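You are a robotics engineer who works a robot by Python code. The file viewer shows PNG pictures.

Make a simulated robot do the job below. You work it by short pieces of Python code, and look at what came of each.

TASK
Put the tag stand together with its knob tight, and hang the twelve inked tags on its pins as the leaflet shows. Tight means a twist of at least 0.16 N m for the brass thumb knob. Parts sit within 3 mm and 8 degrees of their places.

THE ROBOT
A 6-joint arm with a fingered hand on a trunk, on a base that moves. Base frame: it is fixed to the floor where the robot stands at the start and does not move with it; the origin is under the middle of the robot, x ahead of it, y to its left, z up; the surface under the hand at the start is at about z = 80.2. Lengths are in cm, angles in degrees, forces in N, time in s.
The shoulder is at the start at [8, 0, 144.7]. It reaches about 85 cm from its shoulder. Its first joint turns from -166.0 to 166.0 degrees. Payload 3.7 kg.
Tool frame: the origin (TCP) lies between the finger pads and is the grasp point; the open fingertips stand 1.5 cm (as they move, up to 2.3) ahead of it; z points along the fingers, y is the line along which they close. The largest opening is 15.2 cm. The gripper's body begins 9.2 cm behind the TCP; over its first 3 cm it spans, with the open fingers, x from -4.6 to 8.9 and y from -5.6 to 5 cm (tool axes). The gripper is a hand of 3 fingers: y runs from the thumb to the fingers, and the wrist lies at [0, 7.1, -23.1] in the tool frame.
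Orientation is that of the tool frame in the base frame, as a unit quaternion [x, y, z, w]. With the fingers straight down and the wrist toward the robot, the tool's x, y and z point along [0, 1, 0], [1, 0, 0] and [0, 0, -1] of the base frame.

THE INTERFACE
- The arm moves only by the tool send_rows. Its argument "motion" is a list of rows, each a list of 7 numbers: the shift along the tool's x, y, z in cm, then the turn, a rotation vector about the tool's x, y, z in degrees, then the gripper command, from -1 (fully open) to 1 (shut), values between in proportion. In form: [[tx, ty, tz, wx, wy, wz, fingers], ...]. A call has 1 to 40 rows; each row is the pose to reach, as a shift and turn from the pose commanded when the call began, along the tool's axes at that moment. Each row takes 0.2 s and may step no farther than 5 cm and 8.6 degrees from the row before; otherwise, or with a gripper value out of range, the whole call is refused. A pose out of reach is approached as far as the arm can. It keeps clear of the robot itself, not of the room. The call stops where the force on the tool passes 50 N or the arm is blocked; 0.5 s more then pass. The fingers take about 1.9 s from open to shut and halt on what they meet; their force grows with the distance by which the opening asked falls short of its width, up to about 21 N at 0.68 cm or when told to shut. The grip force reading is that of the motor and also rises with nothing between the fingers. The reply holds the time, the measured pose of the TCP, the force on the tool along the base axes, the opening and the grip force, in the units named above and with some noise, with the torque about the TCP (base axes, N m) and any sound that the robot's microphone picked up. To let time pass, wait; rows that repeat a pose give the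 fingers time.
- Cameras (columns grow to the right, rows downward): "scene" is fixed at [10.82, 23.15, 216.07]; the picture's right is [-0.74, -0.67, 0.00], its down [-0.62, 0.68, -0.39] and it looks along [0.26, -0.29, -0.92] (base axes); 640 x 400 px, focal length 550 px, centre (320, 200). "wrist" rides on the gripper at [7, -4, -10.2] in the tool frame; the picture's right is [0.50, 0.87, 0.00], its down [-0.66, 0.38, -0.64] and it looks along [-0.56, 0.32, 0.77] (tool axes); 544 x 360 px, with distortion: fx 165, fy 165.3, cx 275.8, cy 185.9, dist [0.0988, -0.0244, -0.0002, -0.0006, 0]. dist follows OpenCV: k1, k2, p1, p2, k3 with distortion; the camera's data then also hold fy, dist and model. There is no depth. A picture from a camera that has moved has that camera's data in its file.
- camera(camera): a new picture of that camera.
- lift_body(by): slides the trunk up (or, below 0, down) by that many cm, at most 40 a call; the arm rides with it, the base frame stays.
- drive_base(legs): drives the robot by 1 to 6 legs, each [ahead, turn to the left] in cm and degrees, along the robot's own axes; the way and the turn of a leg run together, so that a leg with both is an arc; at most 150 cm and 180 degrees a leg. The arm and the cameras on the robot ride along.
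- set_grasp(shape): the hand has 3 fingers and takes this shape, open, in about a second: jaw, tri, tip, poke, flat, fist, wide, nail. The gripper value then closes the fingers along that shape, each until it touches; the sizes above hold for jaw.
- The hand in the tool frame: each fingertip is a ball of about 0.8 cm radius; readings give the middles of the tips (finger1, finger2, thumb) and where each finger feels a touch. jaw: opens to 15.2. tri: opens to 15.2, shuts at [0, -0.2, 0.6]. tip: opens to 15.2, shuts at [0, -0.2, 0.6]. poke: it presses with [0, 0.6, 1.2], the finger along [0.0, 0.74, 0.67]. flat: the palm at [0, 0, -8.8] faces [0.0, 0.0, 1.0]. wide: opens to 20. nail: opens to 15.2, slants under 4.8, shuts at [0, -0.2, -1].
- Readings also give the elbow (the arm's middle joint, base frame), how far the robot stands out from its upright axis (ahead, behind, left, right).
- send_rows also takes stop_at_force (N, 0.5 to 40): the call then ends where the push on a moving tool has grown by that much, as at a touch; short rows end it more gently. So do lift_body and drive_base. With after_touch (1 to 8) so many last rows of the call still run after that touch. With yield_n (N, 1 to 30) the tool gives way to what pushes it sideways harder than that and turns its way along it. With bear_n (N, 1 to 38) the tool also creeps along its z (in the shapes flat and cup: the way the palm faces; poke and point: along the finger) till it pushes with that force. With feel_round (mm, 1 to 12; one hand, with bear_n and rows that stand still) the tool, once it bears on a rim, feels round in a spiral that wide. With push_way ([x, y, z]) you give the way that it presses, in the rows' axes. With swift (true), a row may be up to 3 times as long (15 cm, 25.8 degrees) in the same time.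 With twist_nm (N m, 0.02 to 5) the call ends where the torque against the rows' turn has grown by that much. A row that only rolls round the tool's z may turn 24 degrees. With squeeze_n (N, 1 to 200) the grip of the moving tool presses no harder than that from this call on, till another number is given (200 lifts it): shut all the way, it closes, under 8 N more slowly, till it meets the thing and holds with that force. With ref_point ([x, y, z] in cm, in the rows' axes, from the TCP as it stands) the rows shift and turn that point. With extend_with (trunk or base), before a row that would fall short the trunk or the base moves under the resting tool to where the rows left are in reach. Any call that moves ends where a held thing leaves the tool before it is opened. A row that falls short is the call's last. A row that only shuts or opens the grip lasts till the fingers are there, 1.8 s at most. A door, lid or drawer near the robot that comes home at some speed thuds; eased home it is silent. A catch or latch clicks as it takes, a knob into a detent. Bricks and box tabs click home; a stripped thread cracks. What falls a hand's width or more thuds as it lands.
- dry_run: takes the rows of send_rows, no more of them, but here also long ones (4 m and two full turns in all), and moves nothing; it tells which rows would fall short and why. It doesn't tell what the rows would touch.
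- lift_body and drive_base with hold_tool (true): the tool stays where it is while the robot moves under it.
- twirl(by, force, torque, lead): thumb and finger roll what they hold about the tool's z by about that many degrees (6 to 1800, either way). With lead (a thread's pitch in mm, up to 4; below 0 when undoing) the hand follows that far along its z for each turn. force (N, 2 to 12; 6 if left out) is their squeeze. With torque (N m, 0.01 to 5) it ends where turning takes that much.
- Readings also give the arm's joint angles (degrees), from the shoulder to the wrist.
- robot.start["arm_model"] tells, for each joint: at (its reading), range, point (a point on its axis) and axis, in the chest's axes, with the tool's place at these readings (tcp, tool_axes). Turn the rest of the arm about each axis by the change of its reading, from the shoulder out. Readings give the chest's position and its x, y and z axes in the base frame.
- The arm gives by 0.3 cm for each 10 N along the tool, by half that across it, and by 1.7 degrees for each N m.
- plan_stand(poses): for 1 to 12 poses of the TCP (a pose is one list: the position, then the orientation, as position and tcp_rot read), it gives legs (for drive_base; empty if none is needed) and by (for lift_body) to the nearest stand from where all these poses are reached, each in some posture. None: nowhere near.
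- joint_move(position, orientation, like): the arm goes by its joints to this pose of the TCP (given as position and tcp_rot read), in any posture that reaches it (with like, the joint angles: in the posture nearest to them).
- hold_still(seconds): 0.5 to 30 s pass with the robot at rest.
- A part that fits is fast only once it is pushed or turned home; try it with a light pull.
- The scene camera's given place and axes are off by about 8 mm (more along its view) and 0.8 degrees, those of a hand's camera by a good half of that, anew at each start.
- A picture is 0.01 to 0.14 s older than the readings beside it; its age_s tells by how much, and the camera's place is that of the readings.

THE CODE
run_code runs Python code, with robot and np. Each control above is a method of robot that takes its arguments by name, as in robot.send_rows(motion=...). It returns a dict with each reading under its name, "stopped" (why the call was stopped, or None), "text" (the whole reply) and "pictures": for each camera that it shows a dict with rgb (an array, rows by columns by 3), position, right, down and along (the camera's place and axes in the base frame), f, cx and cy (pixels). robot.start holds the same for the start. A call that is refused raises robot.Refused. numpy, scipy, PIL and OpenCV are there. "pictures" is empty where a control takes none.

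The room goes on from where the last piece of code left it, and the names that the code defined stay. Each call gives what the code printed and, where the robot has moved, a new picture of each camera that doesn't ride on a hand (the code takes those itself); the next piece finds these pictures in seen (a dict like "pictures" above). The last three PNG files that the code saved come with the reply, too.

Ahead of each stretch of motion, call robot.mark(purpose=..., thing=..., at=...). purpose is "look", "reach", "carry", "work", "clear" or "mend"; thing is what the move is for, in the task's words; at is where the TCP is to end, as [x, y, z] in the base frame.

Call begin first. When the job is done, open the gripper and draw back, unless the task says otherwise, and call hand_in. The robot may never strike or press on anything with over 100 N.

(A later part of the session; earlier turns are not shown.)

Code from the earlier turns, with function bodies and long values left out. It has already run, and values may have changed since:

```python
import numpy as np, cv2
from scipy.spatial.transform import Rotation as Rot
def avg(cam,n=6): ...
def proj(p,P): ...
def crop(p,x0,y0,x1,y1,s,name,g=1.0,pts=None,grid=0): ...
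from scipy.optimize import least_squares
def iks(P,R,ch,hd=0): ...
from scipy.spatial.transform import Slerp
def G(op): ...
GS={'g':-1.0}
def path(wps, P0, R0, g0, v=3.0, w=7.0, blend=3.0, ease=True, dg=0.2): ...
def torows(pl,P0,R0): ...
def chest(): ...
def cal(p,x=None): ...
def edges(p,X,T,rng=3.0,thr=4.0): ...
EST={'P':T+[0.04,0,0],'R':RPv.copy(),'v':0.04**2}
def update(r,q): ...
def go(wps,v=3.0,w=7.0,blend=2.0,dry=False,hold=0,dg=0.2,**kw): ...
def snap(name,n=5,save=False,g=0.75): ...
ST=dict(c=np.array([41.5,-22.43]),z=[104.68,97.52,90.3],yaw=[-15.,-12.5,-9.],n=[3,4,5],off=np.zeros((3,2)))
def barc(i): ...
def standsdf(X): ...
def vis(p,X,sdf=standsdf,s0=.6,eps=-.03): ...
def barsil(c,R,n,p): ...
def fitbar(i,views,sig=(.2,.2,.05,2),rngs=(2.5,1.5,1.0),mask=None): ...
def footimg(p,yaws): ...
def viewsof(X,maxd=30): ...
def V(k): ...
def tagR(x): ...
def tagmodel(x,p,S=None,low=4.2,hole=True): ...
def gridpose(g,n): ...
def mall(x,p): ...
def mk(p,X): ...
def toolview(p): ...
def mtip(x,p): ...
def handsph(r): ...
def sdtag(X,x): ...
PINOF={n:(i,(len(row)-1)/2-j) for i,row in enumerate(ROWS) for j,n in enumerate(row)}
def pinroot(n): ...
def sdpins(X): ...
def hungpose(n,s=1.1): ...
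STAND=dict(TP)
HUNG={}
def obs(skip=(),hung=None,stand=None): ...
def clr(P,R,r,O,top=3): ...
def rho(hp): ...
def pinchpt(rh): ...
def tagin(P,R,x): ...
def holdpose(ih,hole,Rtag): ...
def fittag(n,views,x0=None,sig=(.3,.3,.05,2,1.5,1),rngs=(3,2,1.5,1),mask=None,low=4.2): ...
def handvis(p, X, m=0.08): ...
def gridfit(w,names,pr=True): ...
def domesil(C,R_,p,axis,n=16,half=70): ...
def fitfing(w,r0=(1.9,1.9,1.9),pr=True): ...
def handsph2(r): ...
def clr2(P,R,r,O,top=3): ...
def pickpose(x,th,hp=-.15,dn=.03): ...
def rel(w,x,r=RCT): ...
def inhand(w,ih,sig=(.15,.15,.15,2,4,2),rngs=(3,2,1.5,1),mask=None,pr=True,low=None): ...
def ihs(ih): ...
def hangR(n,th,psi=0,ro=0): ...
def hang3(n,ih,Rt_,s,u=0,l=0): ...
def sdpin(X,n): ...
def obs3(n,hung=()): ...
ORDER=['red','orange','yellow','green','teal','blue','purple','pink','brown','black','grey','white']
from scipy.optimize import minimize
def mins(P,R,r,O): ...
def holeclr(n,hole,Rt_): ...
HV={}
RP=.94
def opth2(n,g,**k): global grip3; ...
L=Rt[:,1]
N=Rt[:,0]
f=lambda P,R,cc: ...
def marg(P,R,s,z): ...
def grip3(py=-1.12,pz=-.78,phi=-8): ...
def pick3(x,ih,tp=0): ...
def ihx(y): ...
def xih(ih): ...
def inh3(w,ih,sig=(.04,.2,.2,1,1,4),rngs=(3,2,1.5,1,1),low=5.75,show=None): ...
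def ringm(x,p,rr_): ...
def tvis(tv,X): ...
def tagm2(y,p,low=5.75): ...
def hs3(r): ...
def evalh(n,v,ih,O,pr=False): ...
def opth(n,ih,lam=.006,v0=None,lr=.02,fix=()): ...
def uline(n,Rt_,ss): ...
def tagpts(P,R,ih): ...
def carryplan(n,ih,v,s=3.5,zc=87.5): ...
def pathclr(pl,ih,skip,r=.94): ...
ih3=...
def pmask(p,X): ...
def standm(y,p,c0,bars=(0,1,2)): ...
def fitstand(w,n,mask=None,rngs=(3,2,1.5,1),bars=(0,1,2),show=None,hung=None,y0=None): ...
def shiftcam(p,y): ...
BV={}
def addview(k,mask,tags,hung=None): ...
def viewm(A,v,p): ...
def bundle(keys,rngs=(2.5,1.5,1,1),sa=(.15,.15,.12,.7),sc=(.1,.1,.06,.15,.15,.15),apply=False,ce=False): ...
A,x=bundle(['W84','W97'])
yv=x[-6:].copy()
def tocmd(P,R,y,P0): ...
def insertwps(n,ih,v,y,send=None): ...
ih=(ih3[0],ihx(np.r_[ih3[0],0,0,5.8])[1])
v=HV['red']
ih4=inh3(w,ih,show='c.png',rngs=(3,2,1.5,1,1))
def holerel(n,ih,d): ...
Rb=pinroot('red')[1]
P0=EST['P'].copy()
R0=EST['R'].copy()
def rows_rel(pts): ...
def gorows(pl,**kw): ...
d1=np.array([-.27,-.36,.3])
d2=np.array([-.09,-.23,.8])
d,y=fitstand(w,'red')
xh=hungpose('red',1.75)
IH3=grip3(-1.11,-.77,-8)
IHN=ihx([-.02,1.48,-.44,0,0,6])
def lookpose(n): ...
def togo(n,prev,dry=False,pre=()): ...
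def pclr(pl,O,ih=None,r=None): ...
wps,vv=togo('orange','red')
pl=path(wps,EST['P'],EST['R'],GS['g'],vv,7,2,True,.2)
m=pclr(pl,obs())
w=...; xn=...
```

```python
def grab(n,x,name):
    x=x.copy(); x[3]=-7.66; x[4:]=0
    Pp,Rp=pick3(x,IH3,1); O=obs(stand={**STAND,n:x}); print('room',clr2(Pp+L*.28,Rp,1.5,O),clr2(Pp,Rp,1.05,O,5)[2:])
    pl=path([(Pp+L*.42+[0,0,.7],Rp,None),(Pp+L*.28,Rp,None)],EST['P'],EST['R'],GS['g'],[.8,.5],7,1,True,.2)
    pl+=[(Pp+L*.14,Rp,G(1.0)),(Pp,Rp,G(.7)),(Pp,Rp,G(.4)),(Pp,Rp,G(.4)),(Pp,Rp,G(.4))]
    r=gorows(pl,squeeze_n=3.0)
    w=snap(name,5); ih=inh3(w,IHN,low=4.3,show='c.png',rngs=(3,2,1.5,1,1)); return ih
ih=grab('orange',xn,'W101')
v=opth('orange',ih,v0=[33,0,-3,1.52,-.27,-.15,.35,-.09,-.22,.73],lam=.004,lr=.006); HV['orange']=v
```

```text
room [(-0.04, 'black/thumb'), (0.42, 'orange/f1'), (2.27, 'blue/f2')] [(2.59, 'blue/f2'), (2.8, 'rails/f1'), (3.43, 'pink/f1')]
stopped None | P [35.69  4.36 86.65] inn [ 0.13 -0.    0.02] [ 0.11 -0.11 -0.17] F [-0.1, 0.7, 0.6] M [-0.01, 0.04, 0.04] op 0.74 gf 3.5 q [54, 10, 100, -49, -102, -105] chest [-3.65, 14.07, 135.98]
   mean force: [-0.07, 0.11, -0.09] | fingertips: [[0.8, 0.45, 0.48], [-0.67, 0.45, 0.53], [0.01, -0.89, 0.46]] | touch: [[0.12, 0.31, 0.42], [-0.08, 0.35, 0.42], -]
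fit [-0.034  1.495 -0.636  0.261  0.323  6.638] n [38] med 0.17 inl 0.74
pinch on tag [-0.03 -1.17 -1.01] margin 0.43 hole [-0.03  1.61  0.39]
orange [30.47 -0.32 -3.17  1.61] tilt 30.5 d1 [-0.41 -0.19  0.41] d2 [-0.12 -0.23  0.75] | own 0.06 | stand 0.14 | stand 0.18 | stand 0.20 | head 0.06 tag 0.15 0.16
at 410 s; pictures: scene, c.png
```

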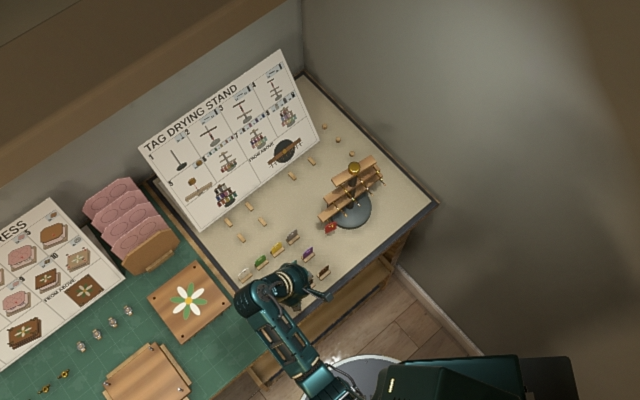

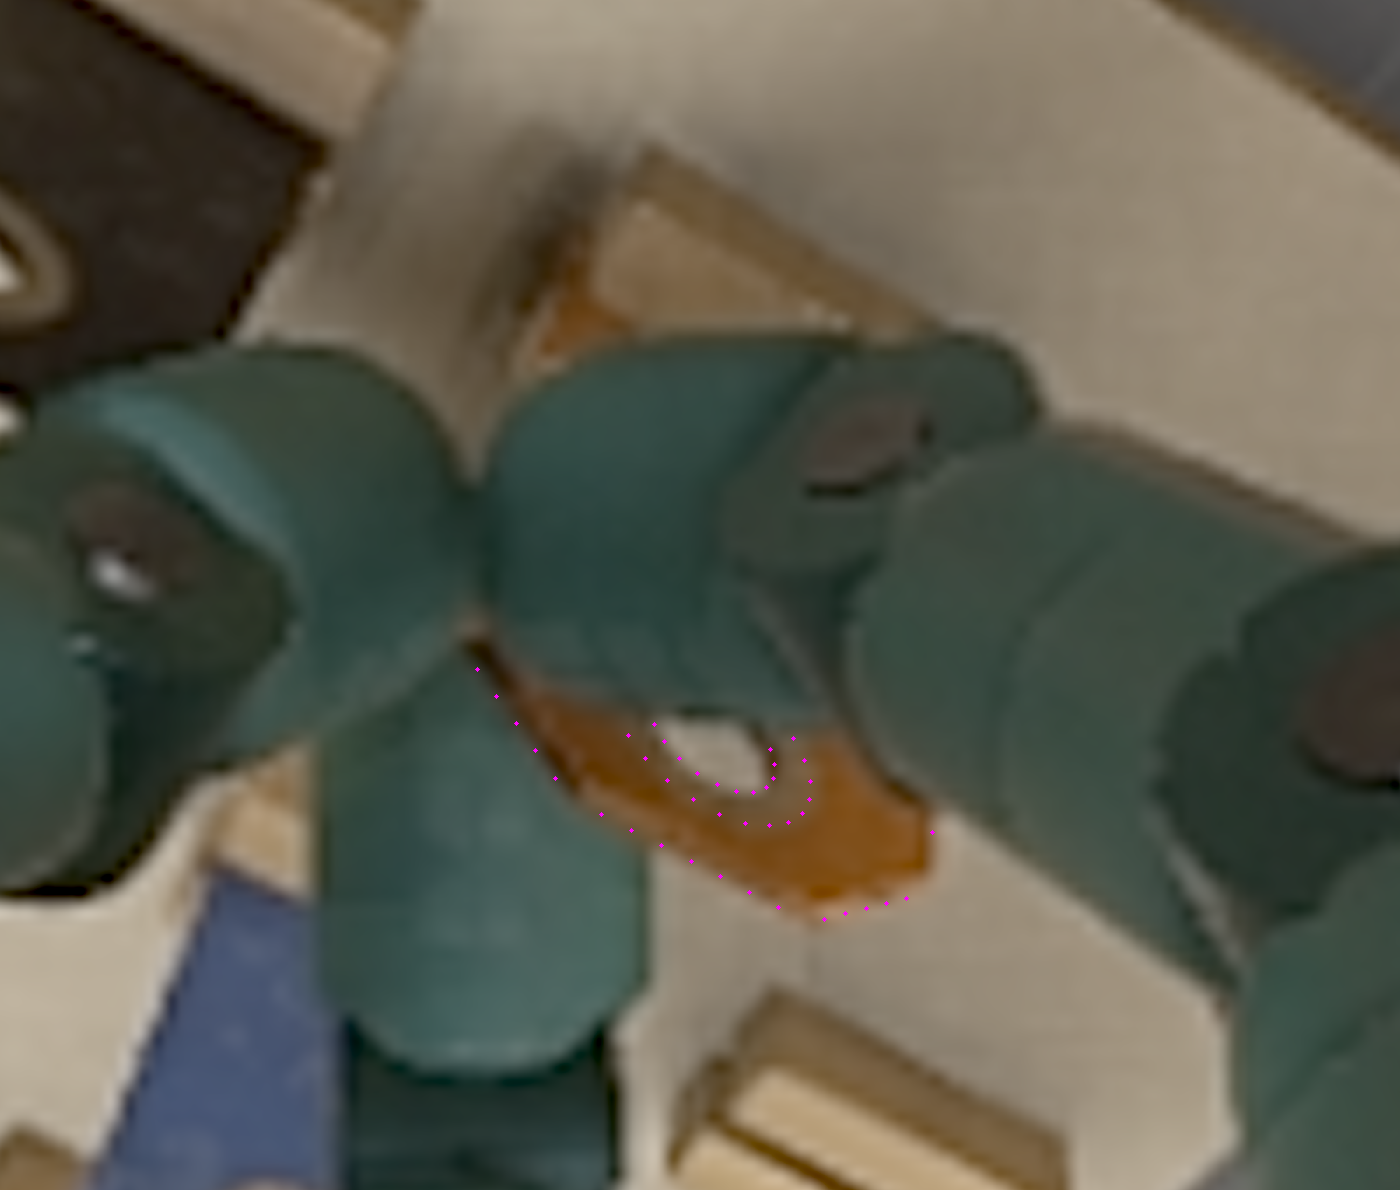

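```python
IH3=grip3(-1.06,-.66,-8)
v=opth('orange',ih,v0=[36,0,0,1.52,-.35,-.19,.4,-.1,-.22,.73],lam=.0015,lr=.003); HV['orange']=v
def carry(n,ih,v,zc=87.4,sq=4.7):
    Rt_=hangR(n,*v[:3]); Pq,Rq=hang3(n,ih,Rt_,sq,.05); a,Rb=pinroot(n); P0,R0=EST['P'].copy(),EST['R'].copy(); Nb=Rb[:,0]; Lb=Rb[:,1]
    sl=Slerp([0,1],Rot.from_matrix([R0,Rq])); up=zc-tagpts(P0,R0,ih)[:,2].min()
    Pm=Pq-Nb*2.2; d=Pm-P0; d[2]=0; u=d/np.linalg.norm(d)
    i,k=PINOF[n]; kk=(ST['n'][i]-1)/2-k
    Pe=Pm-Nb*.6+Lb*(4.39*kk+4); low=tagpts(Pe,sl(.75).as_matrix(),ih)[:,2].min(); Pe[2]+=max(0,zc-low)
    Pa=P0+[0,0,up]+u*1.0; fr=np.linalg.norm(Pe-Pa)/(np.linalg.norm(Pe-Pa)+np.linalg.norm(Pm-Pe))
    Pe[2]=Pe[2] if i==2 else Pa[2]+(Pm[2]-Pa[2])*min(1,fr+.2)
    return [(P0+[0,0,1.6],R0,None),(Pa,sl(.06).as_matrix(),None),(Pe,sl(max(fr,.75)).as_matrix(),None),(Pm,Rq,None),(Pq,Rq,None)],[1.0,2.5,4,3,1.0]
wps,vv=carry('orange',ih,v); pl=path(wps,EST['P'],EST['R'],GS['g'],vv,7,2,True,.2)
m=pclr(pl,obs(skip=['orange']),ih,.94); print(len(pl))
```

```text
orange [87.14 14.35 26.56  1.07] tilt 87.2 d1 [-0.6  -0.4   0.57] d2 [-0.11 -0.43  0.5 ] | own 0.30 | own 0.30 | own 0.33 | own 0.38 | head 0.38 tag 0.48 0.9
hand 0.30:black/thumb 0.77:black/thumb 1.71:black/thumb 3.25:black/thumb 4.16:black/f1 3.81:black/f1 3.41:black/f1 3.22:black/f1 2.77:brown/f1 2.31:brown/f1 1.92:brown/f1 1.75:brown/f1 2.12:brown/f1 3.06:brown/f1 4.09:pins/f2 3.90:pins/f2 3.46:pins/f2 2.77:pins/f2 2.15:pins/f2 1.92:pins/f2
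tag -0.56:rails -0.07:rails 1.48:rails 1.30:black 1.30:black 1.58:black 2.18:black 2.55:black 2.67:teal 2.30:purple 1.66:purple 1.30:purple 1.93:purple 1.35:red 0.68:red 0.41:red 0.40:pins 0.44:pins 0.01:stand -0.24:stand
ik ok True q5 [-102, -104, -103, -90, -73, -53, -33, -17, -19, -21] q3 [100, 105, 114, 119, 120, 116, 107, 93, 77, 74]
20
at 410 s; pictures: none, as the robot has not moved
```

```python
def opth(n,ih,v0,lr=.004,fix=()):
    O=obs3(n,ORDER[:ORDER.index(n)]); O.pop('wall'); sc=np.array([10,10,10,.3,.3,.3,.3,.3,.3,.3]); sc[list(fix)]=0; v0=np.array(v0,float)
    def f(y):
        v=v0+y*sc; m,t=evalh(n,v,ih,O); t=np.radians(t); m=np.r_[m,.44*np.cos(t)-.075*np.sin(t)-.2075+.04]
        return np.log(np.exp(-m/.025).sum())*.025+.001*np.degrees(t)+.004*(((v[4:]-[-.25,-.2,.3,-.08,-.2,.7])/.3)**2).sum()+.004*(v[1]/10)**2+lr*(v[2]/10)**2
    s=minimize(f,np.zeros(10),method='BFGS',options=dict(maxiter=25,eps=2e-3)); v=v0+s.x*sc; evalh(n,v,ih,O,True); return v
v=opth('orange',ih,v0=[36,0,0,1.52,-.35,-.19,.4,-.1,-.22,.73]); HV['orange']=v
wps,vv=carry('orange',ih,v); pl=path(wps,EST['P'],EST['R'],GS['g'],vv,7,2,True,.2)
m=pclr(pl,obs(skip=['orange']),ih,.94); print(len(pl))
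```

```text
orange [43.78  2.81  0.72  1.49] tilt 43.9 d1 [-0.32 -0.19  0.38] d2 [-0.09 -0.22  0.7 ] | own 0.09 | p_yellow 0.17 | p_blue 0.20 | p_blue 0.28 | head 0.1 tag 0.3 0.31
hand 0.31:black/thumb 0.79:black/thumb 1.77:black/thumb 3.32:black/thumb 4.07:black/f1 4.03:black/f1 3.69:brown/f1 3.77:brown/f1 4.44:pins/f2 3.54:pins/f2 3.32:pins/f2 2.68:pins/f2 2.00:pins/f2 1.38:pins/f2 1.17:pins/f2
tag -0.57:rails -0.03:rails 1.57:rails 1.14:black 0.95:black 1.61:black 2.31:brown 2.90:brown 3.13:purple 2.59:red 2.21:red 1.69:red 1.28:red 1.09:red 1.10:red
ik ok True q5 [-102, -104, -103, -85, -65, -51, -45, -45] q3 [100, 104, 113, 118, 115, 106, 100, 99]
15
at 410 s; pictures: none, as the robot has not moved
```

```python
v=opth('orange',ih,v0=[36,0,0,1.52,-.35,-.19,.4,-.1,-.22,.73],fix=(0,)); HV['orange']=v
_carry=carry
def carry(n,ih,v,**k):
    wps,vv=_carry(n,ih,v,zc=87.6,**k); P0=EST['P']; wps[1]=(np.r_[P0[:2],wps[1][0][2]]-N*1.2-L*.4,wps[1][1],None); return wps,vv
def docarry(n,ih,v,name,tags=None):
    wps,vv=carry(n,ih,v); pl=path(wps,EST['P'],EST['R'],GS['g'],vv,7,2,True,.2); O=obs(skip=[n]); pclr(pl,O,ih,.94)
    m=min(clr2(P,R,.94,O,1)[0][0] for P,R,g in pl[2:]); mt=min(min(f(tagpts(P,R,ih)).min() for f in O.values()) for P,R,g in pl[2:])
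    if m<.6 or mt<.6: print('NOT MOVED',m,mt); return None,None
    robot.mark(purpose='carry',thing=n+' tag',at=[float(t) for t in hang3(n,ih,hangR(n,*v[:3]),v[3])[0]])
    r=go(wps,v=vv,blend=2); STAND.pop(n)
    w=snap(name,6,True); ih=inh3(w,ih,show='c.png',rngs=(3,2,1.5,1,1)); d,y=fitstand(w,n); holerel(n,ih,d); return ih,d
ih,d=docarry('orange',ih,v,'W102')
```

```text
orange [36.    1.26 -2.55  1.56] tilt 36.0 d1 [-0.33 -0.18  0.45] d2 [-0.08 -0.21  0.71] | own 0.08 | p_yellow 0.15 | p_blue 0.22 | p_blue 0.31 | head 0.07 tag 0.29 0.22
hand 0.30:black/thumb 0.74:black/thumb 1.72:black/thumb 3.28:black/thumb 4.36:black/thumb 4.41:black/f1 4.09:brown/f1 4.28:brown/f1 4.18:pins/f2 3.56:pins/f2 3.10:pins/f2 2.53:pins/f2 1.82:pins/f2 1.26:pins/f2 1.06:pins/f2
tag -0.55:rails -0.12:rails 1.35:rails 1.65:black 0.93:black 0.83:black 1.64:brown 2.53:brown 3.43:red 2.94:red 2.63:red 2.07:red 1.45:red 1.03:red 0.95:red
ik ok True q5 [-102, -104, -105, -90, -72, -60, -56, -56] q3 [100, 105, 114, 118, 114, 105, 100, 98]
stopped None | P [ 35.79 -18.88  90.14] inn [ 0.01 -0.06 -0.12] [-0.02  0.16  0.23] F [-0.2, -0.3, -0.1] M [0.02, -0.02, -0.03] op 0.74 gf 3.1 q [97, 11, 98, -13, -56, -118] chest [-3.65, 14.05, 135.98]
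   fingertips: [[0.8, 0.45, 0.48], [-0.67, 0.45, 0.53], [0.01, -0.89, 0.46]] | touch: [[0.08, 0.31, 0.4], [-0.08, 0.44, 0.55], -]
fit [-0.028  1.365 -0.517  0.258  1.548  7.584] n [41] med 0.27 inl 0.63
pinch on tag [-0.   -1.04 -0.89] margin 0.46 hole [0.  1.5 0.5]
fit [-0.127  0.177  0.009 -0.024 -0.442  0.06   0.     0.037  0.032] n [121] med 0.25 inl 0.68
orange pin offset (fwd,left,up) [-0.155  0.152 -0.007]
hole s,left,up [ 4.49 -0.32 -0.15]
at 414 s; pictures: scene, W102.png, c.png
```

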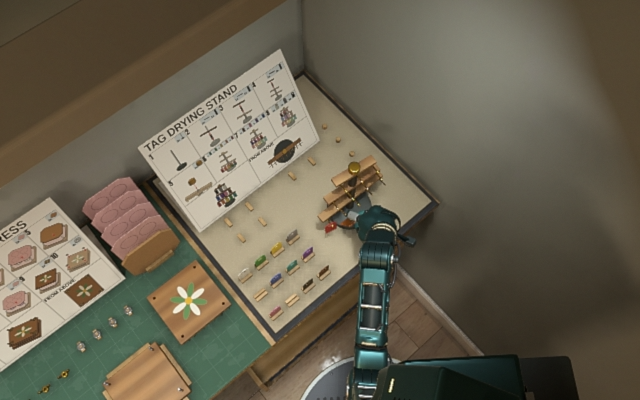

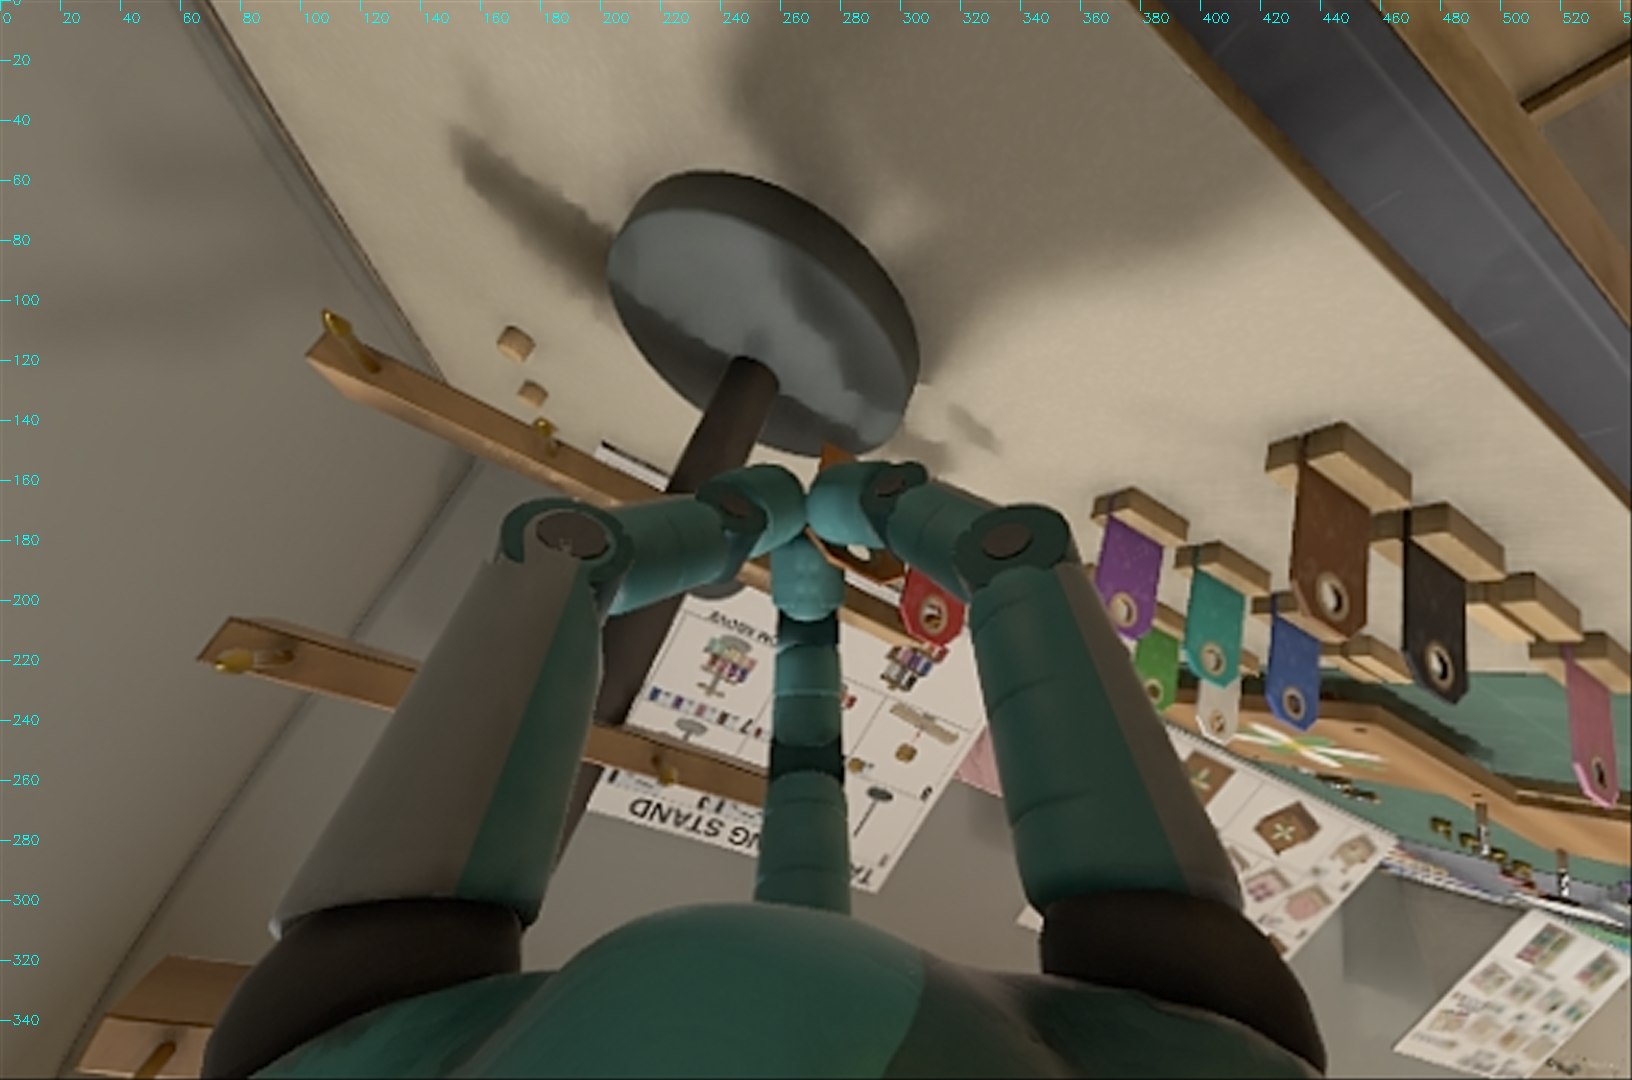

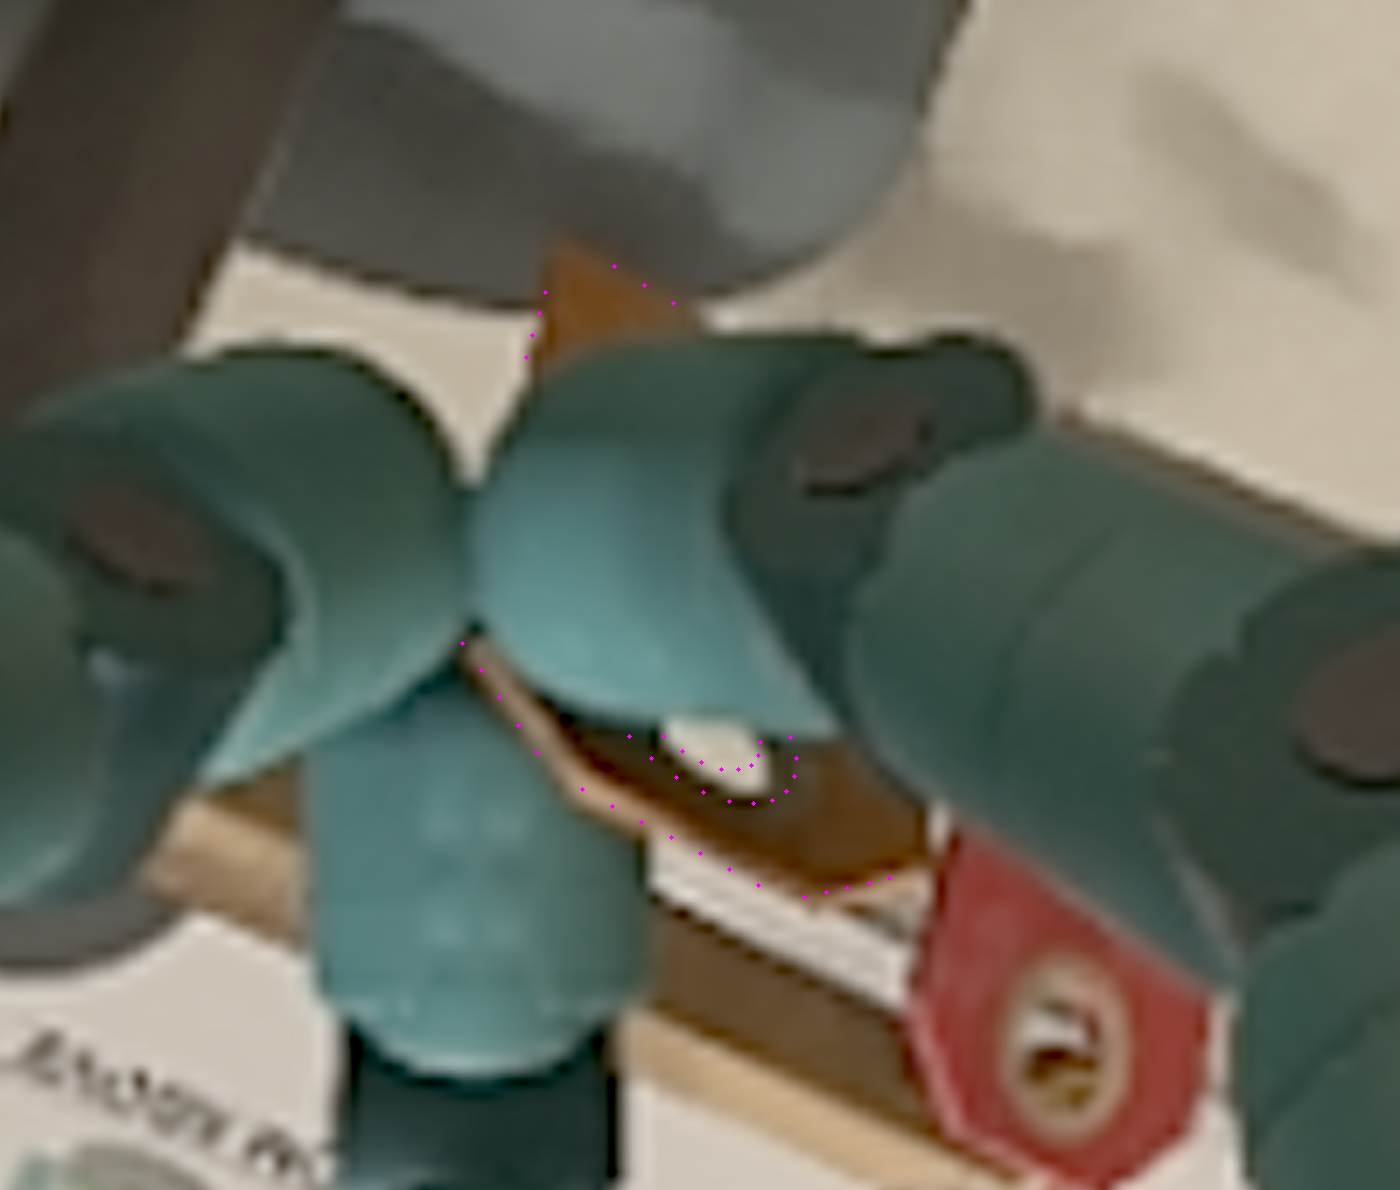

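```python
ihO=ihx([-.034,1.495,-.636,.26,.3,6.6])
ihc=inh3(w,ihO,sig=(.02,.04,.04,.5,.5,1.5),rngs=(.75,.75))
addview('W98',pmask,['brown','black','blue','teal','purple','white'],hung={})
addview('W102',pmask,['brown','black','blue','teal','purple','pink'])
A,x=bundle(['W84','W97','W98','W102'])
A2,x2=bundle(['W84','W97','W98','W102'],ce=True)
```

```text
fit [-0.042  1.476 -0.647  0.222  0.17   6.63 ] n [27] med 0.54 inl 0.44
pinch on tag [-0.04 -1.15 -1.02] margin 0.45 hole [-0.04  1.59  0.38]
[[ 41.37 -22.46 104.62 -14.97]
 [ 41.37 -22.49  97.49 -12.86]
 [ 41.31 -22.51  90.32  -8.82]] 
sd [[0.03 0.03 0.04 0.17]
 [0.02 0.02 0.02 0.11]
 [0.02 0.02 0.02 0.09]] cal [-0. -0. -0.  0.  0. -0.]
W84 [-0.01  0.06 -0.05 -0.11  0.04 -0.19] 554 0.2
W97 [-0.06 -0.12  0.04 -0.14  0.01  0.1 ] 472 0.18
W98 [-0.01 -0.03  0.03 -0.1   0.09  0.13] 452 0.18
W102 [ 0.08 -0.15  0.   -0.09  0.12  0.13] 443 0.22
[[ 41.44 -22.48 104.58 -14.93]
 [ 41.41 -22.5   97.46 -12.86]
 [ 41.32 -22.52  90.28  -8.8 ]] 
sd [[0.04 0.03 0.05 0.17]
 [0.02 0.02 0.02 0.12]
 [0.02 0.02 0.02 0.09]] cal [-0.01 -0.04 -0.03  0.37  0.19  0.03]
W84 [ 0.2   0.04 -0.03 -0.18 -0.14 -0.29] 559 0.2
W97 [ 0.06 -0.09  0.09 -0.12 -0.2   0.15] 473 0.17
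W98 [ 0.11 -0.    0.08 -0.05 -0.12  0.17] 450 0.19
W102 [ 0.13 -0.17  0.1  -0.   -0.04  0.06] 442 0.21
at 414 s; pictures: none, as the robot has not moved
```

```python
def setA(A):
    for i in range(3): ST['off'][i]=A[i,:2]-ST['c']; ST['z'][i]=A[i,2]; ST['yaw'][i]=A[i,3]
setA(A); yv=x[-6:].copy(); ih=ihx([-.037,1.487,-.64,.2,.5,6.8])
HUNG['red']=hungpose('red',1.72)
def viewoff(k,tags,mask=None,pr=True):
    addview(k,mask or pmask,tags); v=BV[k]; A0=np.array([[*barc(i),ST['yaw'][i]] for i in range(3)]); p0=v['p']
    oc={**v['hung'],**v['tags']}; sdf=lambda X:np.minimum.reduce([standsdf(X)]+[sdtag(X,t)-(.2 if m in v['hung'] else 0) for m,t in oc.items()])
    X,T=viewm(A0,v,p0); v['ok']=v['mask'](p0,X)&vis(p0,X,sdf); y=np.zeros(6); sig=np.array([.15,.15,.1,.15,.15,.15])
    for rg in(3,2,1.5,1,1):
        p=shiftcam(p0,y); e,n_,ok=edges(p,X,T,rg,3); ok&=v['ok']
        def f(y): r=((proj(shiftcam(p0,y),X)-e)*n_).sum(1)[ok]/.3; return np.r_[np.sign(r)*np.sqrt(np.log1p(r*r))*.6,y/sig]
        y=least_squares(f,y,x_scale=sig).x
    v['y']=y; r_=((proj(shiftcam(p0,y),X)-e)*n_).sum(1)[ok]
    if pr: print(k,'true-EST',np.round(y,2),'n',ok.sum(),'med',np.round(np.median(np.abs(r_)),2))
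    return y
def holerel2(n,ih,y):
    a,Rb=pinroot(n); Rr=Rot.from_rotvec(np.radians(y[3:])).as_matrix(); h_=EST['P']+y[:3]+Rr@EST['R']@(ih[0]+ih[1]@[0,0,-1.03]); o=Rb.T@(h_-a)*[-1,1,1]; print('hole s,left,up',np.round(o,2)); return o
def insertwps(n,ih,v,y,send=None,l=-.02):
    Rt_=hangR(n,*v[:3]); k=.44*np.sin(np.radians(v[0])); P0=EST['P'].copy(); send=v[3] if send is None else send
    ul=uline(n,Rt_,[1.95+k+.05,1.95-k-.03]); u1,u2=ul[:,1]
    pts=[(3.2,u1+.02),(1.95+k,u1),(max(1.95-k,send+.05),u2),(send,u2)]; print(np.round(pts,2).tolist())
    return [(*tocmd(*hang3(n,ih,Rt_,s,u,l),y,P0),None) for s,u in pts]
def doinsert(n,ih,v,y,name,send=None):
    r=go(insertwps(n,ih,v,y,send),v=[.5,.35,.2,.2],blend=1,hold=1,stop_at_force=2.5)
    w=snap(name,6,True); ih2=inh3(w,ih,show='c.png',sig=(.04,.1,.1,2,2,3),rngs=(1,.75,.75)); y=viewoff(name,list(STAND)); return holerel2(n,ih,y),y
print(viewoff('W102',list(STAND))); holerel2('orange',ih,yv)
o,y=doinsert('orange',ih,HV['orange'],yv,'W103',1.52)
```

```text
W102 true-EST [ 0.04 -0.19  0.   -0.09  0.18  0.06] n 515 med 0.25
[ 0.04146716 -0.18569135  0.00376729 -0.08833521  0.18102537  0.05604788]
hole s,left,up [ 4.54 -0.2  -0.08]
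[[3.2, -0.08], [2.21, -0.1], [1.69, 0.06], [1.52, 0.06]]
stopped None | P [ 38.82 -19.1   90.26] inn [ 0.08  0.13 -0.05] [-0.05 -0.29  0.07] F [-0.1, -0.1, 0.1] M [0.02, -0.01, 0.01] op 0.74 gf 3.2 q [94, 14, 94, -17, -55, -113] chest [-3.66, 14.06, 135.98]
   fingertips: [[0.78, 0.46, 0.49], [-0.67, 0.45, 0.53], [0.01, -0.89, 0.46]] | touch: [[0.2, 0.55, 0.45], [-0.47, 0.28, 0.64], -]
fit [-0.003  1.538 -0.63   1.564  1.693  5.151] n [45] med 0.1 inl 0.96
pinch on tag [ 0.   -1.18 -1.03] margin 0.42 hole [0.03 1.63 0.39]
W103 true-EST [ 0.06 -0.07  0.01 -0.1  -0.07 -0.01] n 545 med 0.21
hole s,left,up [1.52 0.12 0.05]
at 416 s; pictures: scene, W103.png, c.png
```

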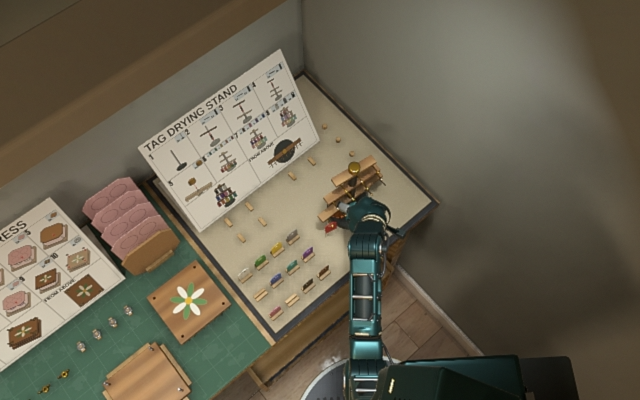

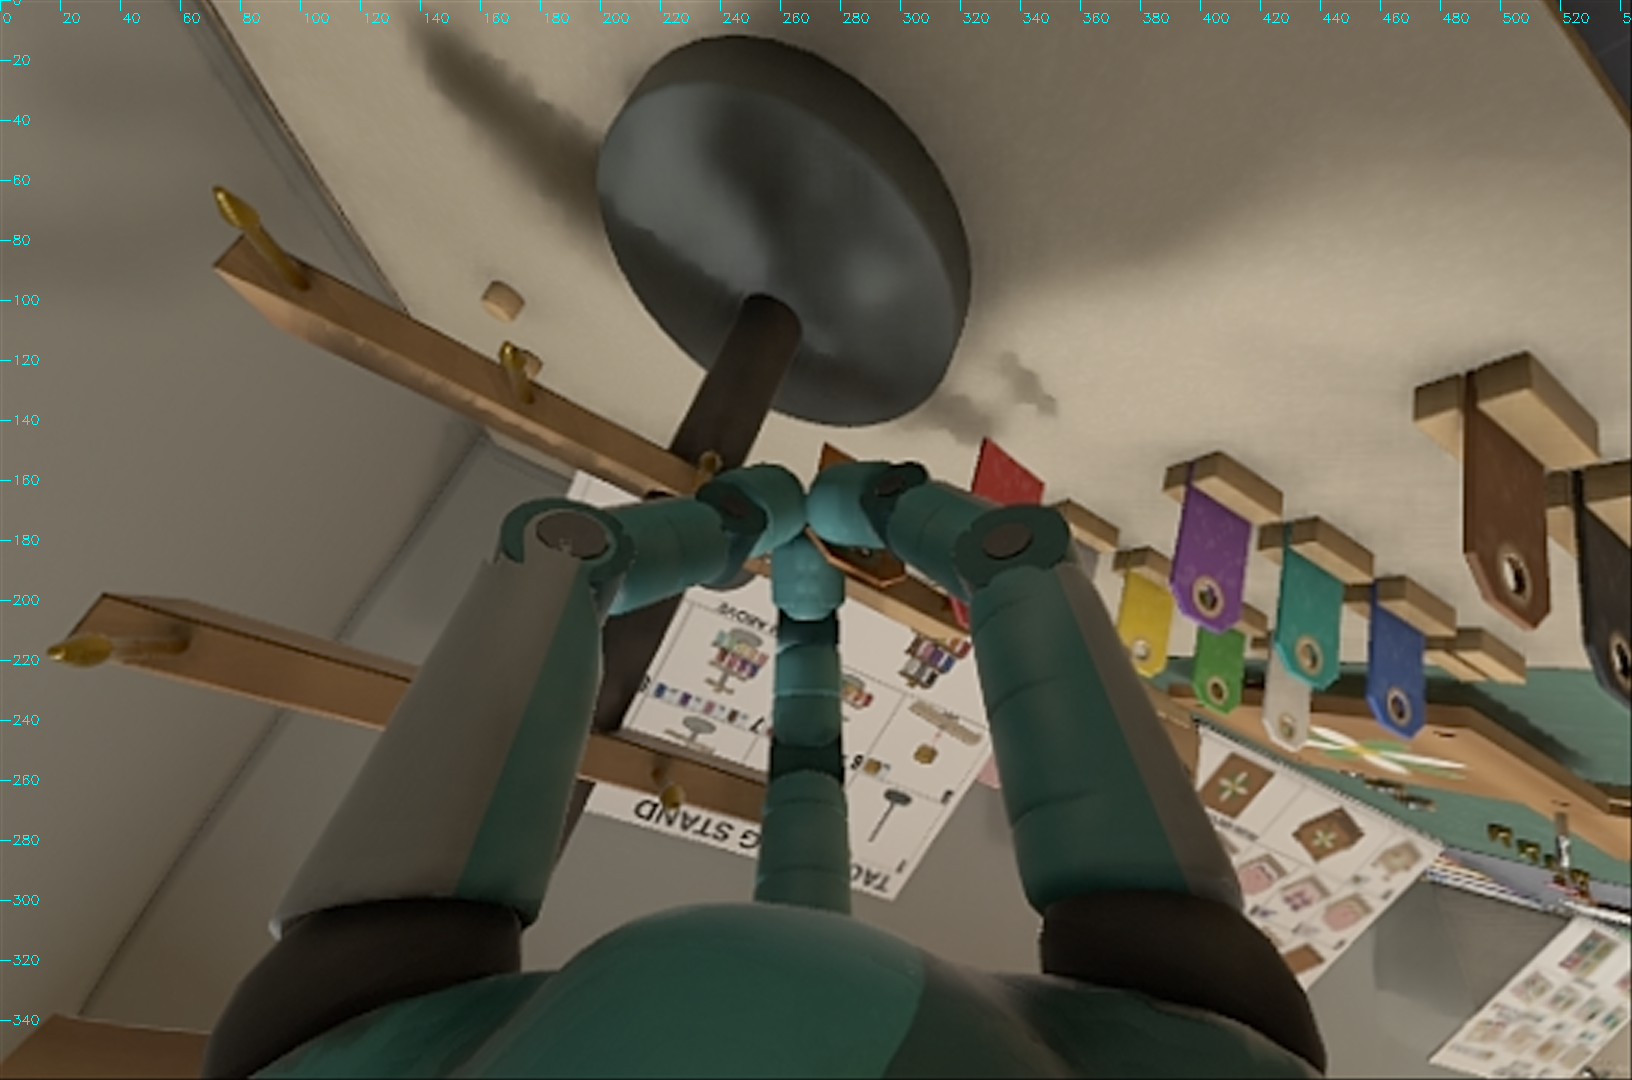

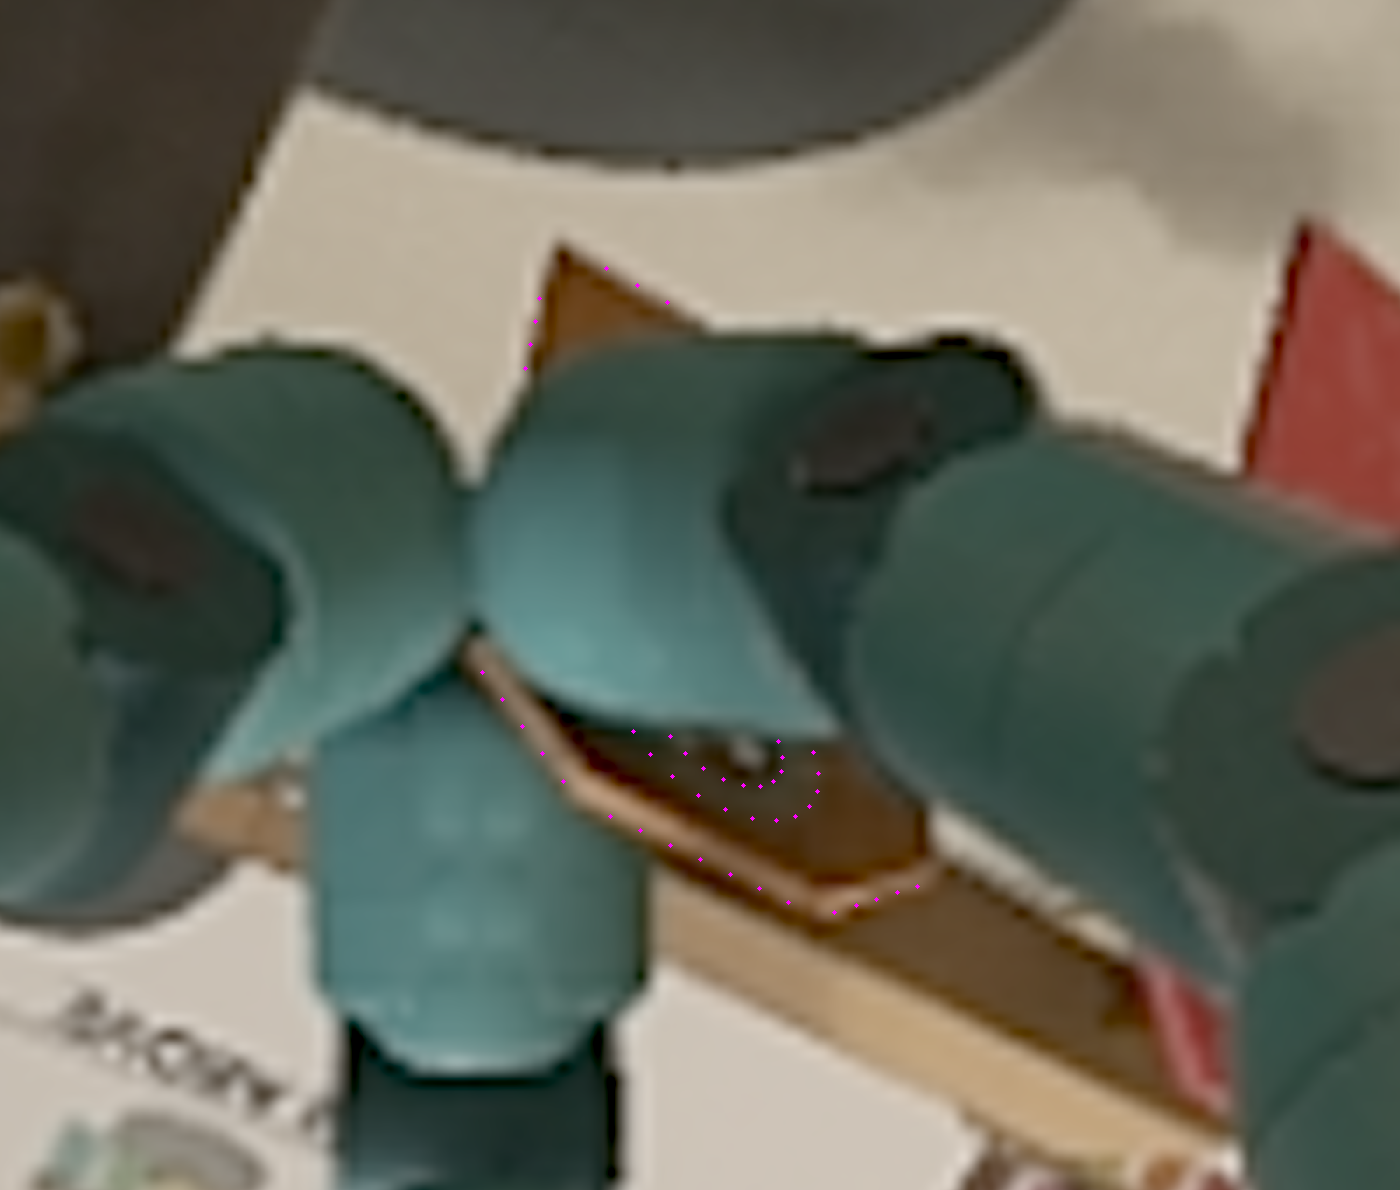

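```python
def release(n,o,v,y,nxt=None,name=None):
    Rb=pinroot(n)[1]; P0=EST['P'].copy(); R0=EST['R'].copy(); e=np.array([0,-o[1],.05-o[2]]); d1=v[4:7]+e; d2=v[7:10]
    ds=[e+[0,-.03,-.13],e+[d1[0]*.6,v[5]*.75,.06],d1,d1+d2*.5,d1+d2]; gs=[G(.4)]+[G(1.05)]*4
    pl=[(P0+Rb@d,R0,g) for d,g in zip(ds,gs)]
    O=obs3(n,[m for m in HUNG]); O.pop('wall'); K=list(O)
    print('release',[ '%s %.2f'%(K[m.argmin()],m.min()) for m in[mins(P+y[:3],R,[RP,RP,.86] if g>G(.5) else [1.32]*3,O) for P,R,g in pl]])
    HUNG[n]=hungpose(n,1.8)
    if nxt is None: return pl
    Pe=pl[-1][0]; E0=EST['P']; EST['P']=Pe
    wps,vv=togo(nxt,n); EST['P']=E0
    p2=path(wps,Pe,R0,G(1.05),vv,7,2,True,.2); m=pclr([(P+y[:3],R,g) for P,R,g in p2],obs())
    if m<.1: print('NOT MOVED'); HUNG.pop(n); return
    robot.mark(purpose='clear',thing=n+' tag',at=[float(t) for t in p2[2][0]])
    r=gorows(pl+p2[:3])
    robot.mark(purpose='reach',thing=nxt+' tag',at=[float(t) for t in pick3(STAND[nxt],IH3)[0]])
    r=gorows(p2[3:])
    return look(nxt,name)
def look(n,name):
    w=snap(name,5,True); g=gridfit(w,list(STAND))
    return fittag(n,[w],x0=STAND[n]+np.r_[g,0,0,0],mask=handvis,sig=(.1,.1,.02,.5,.7,.5))
xn=release('orange',o,HV['orange'],y,'yellow','W104')
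```

```text
release ['stand 0.03', 'p_yellow -0.11', 'p_yellow 0.14', 'p_blue 0.20', 'p_blue 0.31']
hand 0.35:orange/f1 0.44:orange/f2 0.76:orange/f2 0.78:pins/f2 2.12:pins/f2 1.75:red/f2 1.27:red/thumb 2.89:stand/thumb 3.36:grey/f2 2.48:yellow/f2 1.71:yellow/f1 1.10:yellow/f1 0.90:yellow/f1
ik ok True q5 [-57, -58, -68, -82, -92, -93, -91] q3 [96, 99, 107, 104, 85, 70, 68]
stopped None | P [ 36.59 -19.14  91.64] inn [ 0.07 -0.18 -0.03] [ 0.01 -0.47  0.04] F [0.0, 0.4, -0.9] M [0.0, 0.0, 0.02] op 1.14 gf 0.0 q [97, 12, 99, -13, -58, -117] chest [-3.7, 14.24, 136.0]
   fingertips: [[1.16, 0.77, 0.57], [-1.23, 0.72, 0.61], [0.02, -1.28, 0.67]]
stopped None | P [47.26 -2.07 88.7 ] inn [ 0.05 -0.07 -0.1 ] [-0.1  -0.06 -0.01] F [0.3, 0.1, 0.9] M [0.0, -0.03, -0.02] op 1.58 gf 0.1 q [59, 32, 69, -48, -92, -102] chest [-3.63, 14.25, 135.99]
   fingertips: [[1.41, 0.83, 0.59], [-1.41, 0.81, 0.61], [-0.09, -1.49, 0.56]]
fit [ 0.079  0.102 -0.02 ] n [298] med 0.23 inl 0.73
fit [47.461 -0.849 86.831 -7.674 -0.08  -0.19 ] n [18] med 0.17 inl 0.89
at 421 s; pictures: scene, W104.png
```

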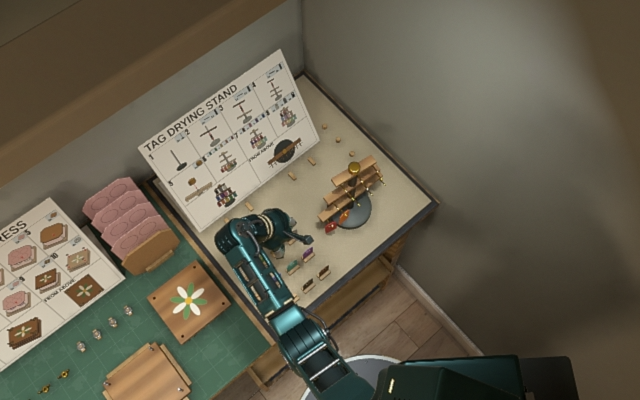

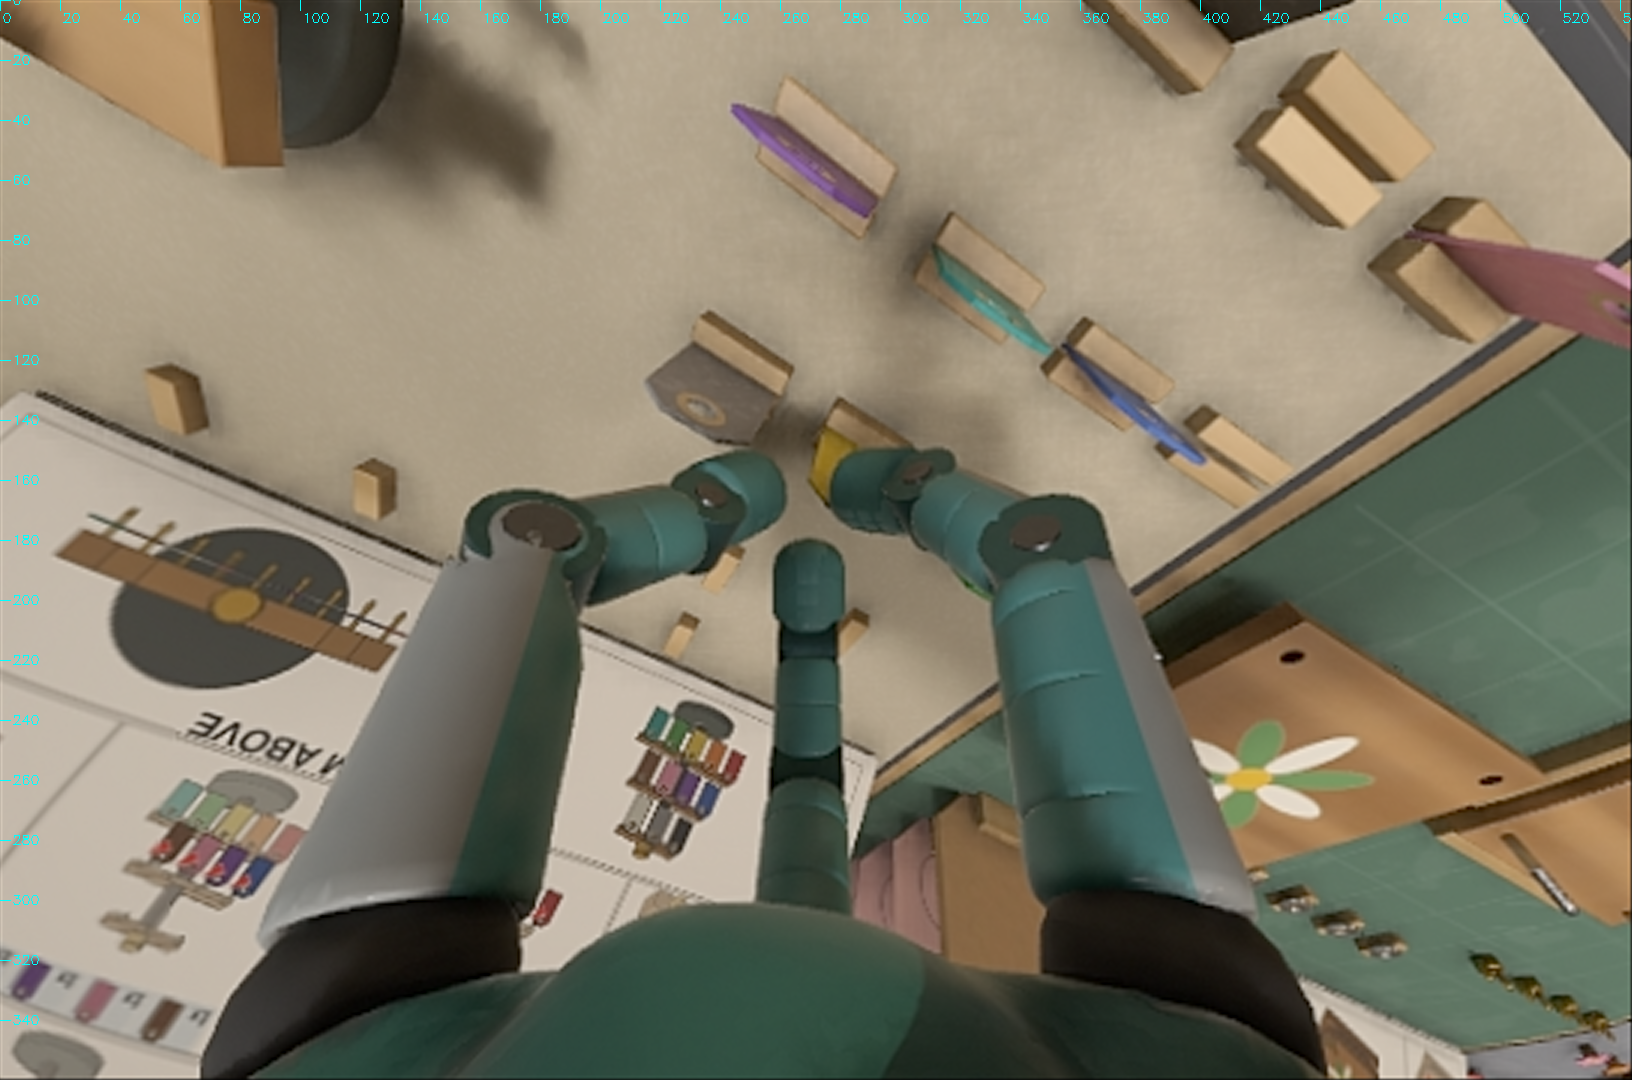

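```python
S=cal(avg('scene',3)); crop(S,305,150,395,245,12,'s.png',g=.7,pts=[HUNG[n][:3] for n in HUNG])
ih=grab('yellow',xn,'W105')
v=opth('yellow',ih,v0=[43,4,-2,1.45,-.31,-.19,.35,-.07,-.21,.7]); HV['yellow']=v
```

```text
room [(0.15, 'grey/thumb'), (0.42, 'yellow/thumb'), (2.39, 'teal/f1')] [(2.69, 'teal/f1'), (2.92, 'rails/f1'), (3.38, 'green/f1')]
stopped None | P [47.23 -2.33 86.8 ] inn [-0.04 -0.02  0.1 ] [ 0.32  0.24 -0.08] F [0.2, 0.5, -0.1] M [-0.01, -0.03, 0.02] op 0.66 gf 3.2 q [59, 33, 64, -47, -89, -99] chest [-3.65, 14.25, 135.99]
   mean force: [-0.23, -0.06, 0.4] | fingertips: [[0.81, 0.52, 0.55], [-0.79, 0.44, 0.48], [0.0, -0.84, 0.48]] | touch: [[0.1, 0.27, 0.43], [-0.14, 0.32, 0.46], -]
fit [-0.019  1.2   -0.084 -0.055  0.764 10.353] n [26] med 0.33 inl 0.69
pinch on tag [-0.01 -0.84 -0.44] margin 0.28 hole [-0.01  1.39  0.93]
yellow [ 38.73  15.92 -13.71   1.48] tilt 41.4 d1 [-0.32 -0.24  0.34] d2 [-0.07 -0.21  0.7 ] | own 0.11 | p_green 0.21 | stand 0.32 | stand 0.37 | head 0.13 tag 0.28 0.37
at 423 s; pictures: scene, s.png, c.png
```

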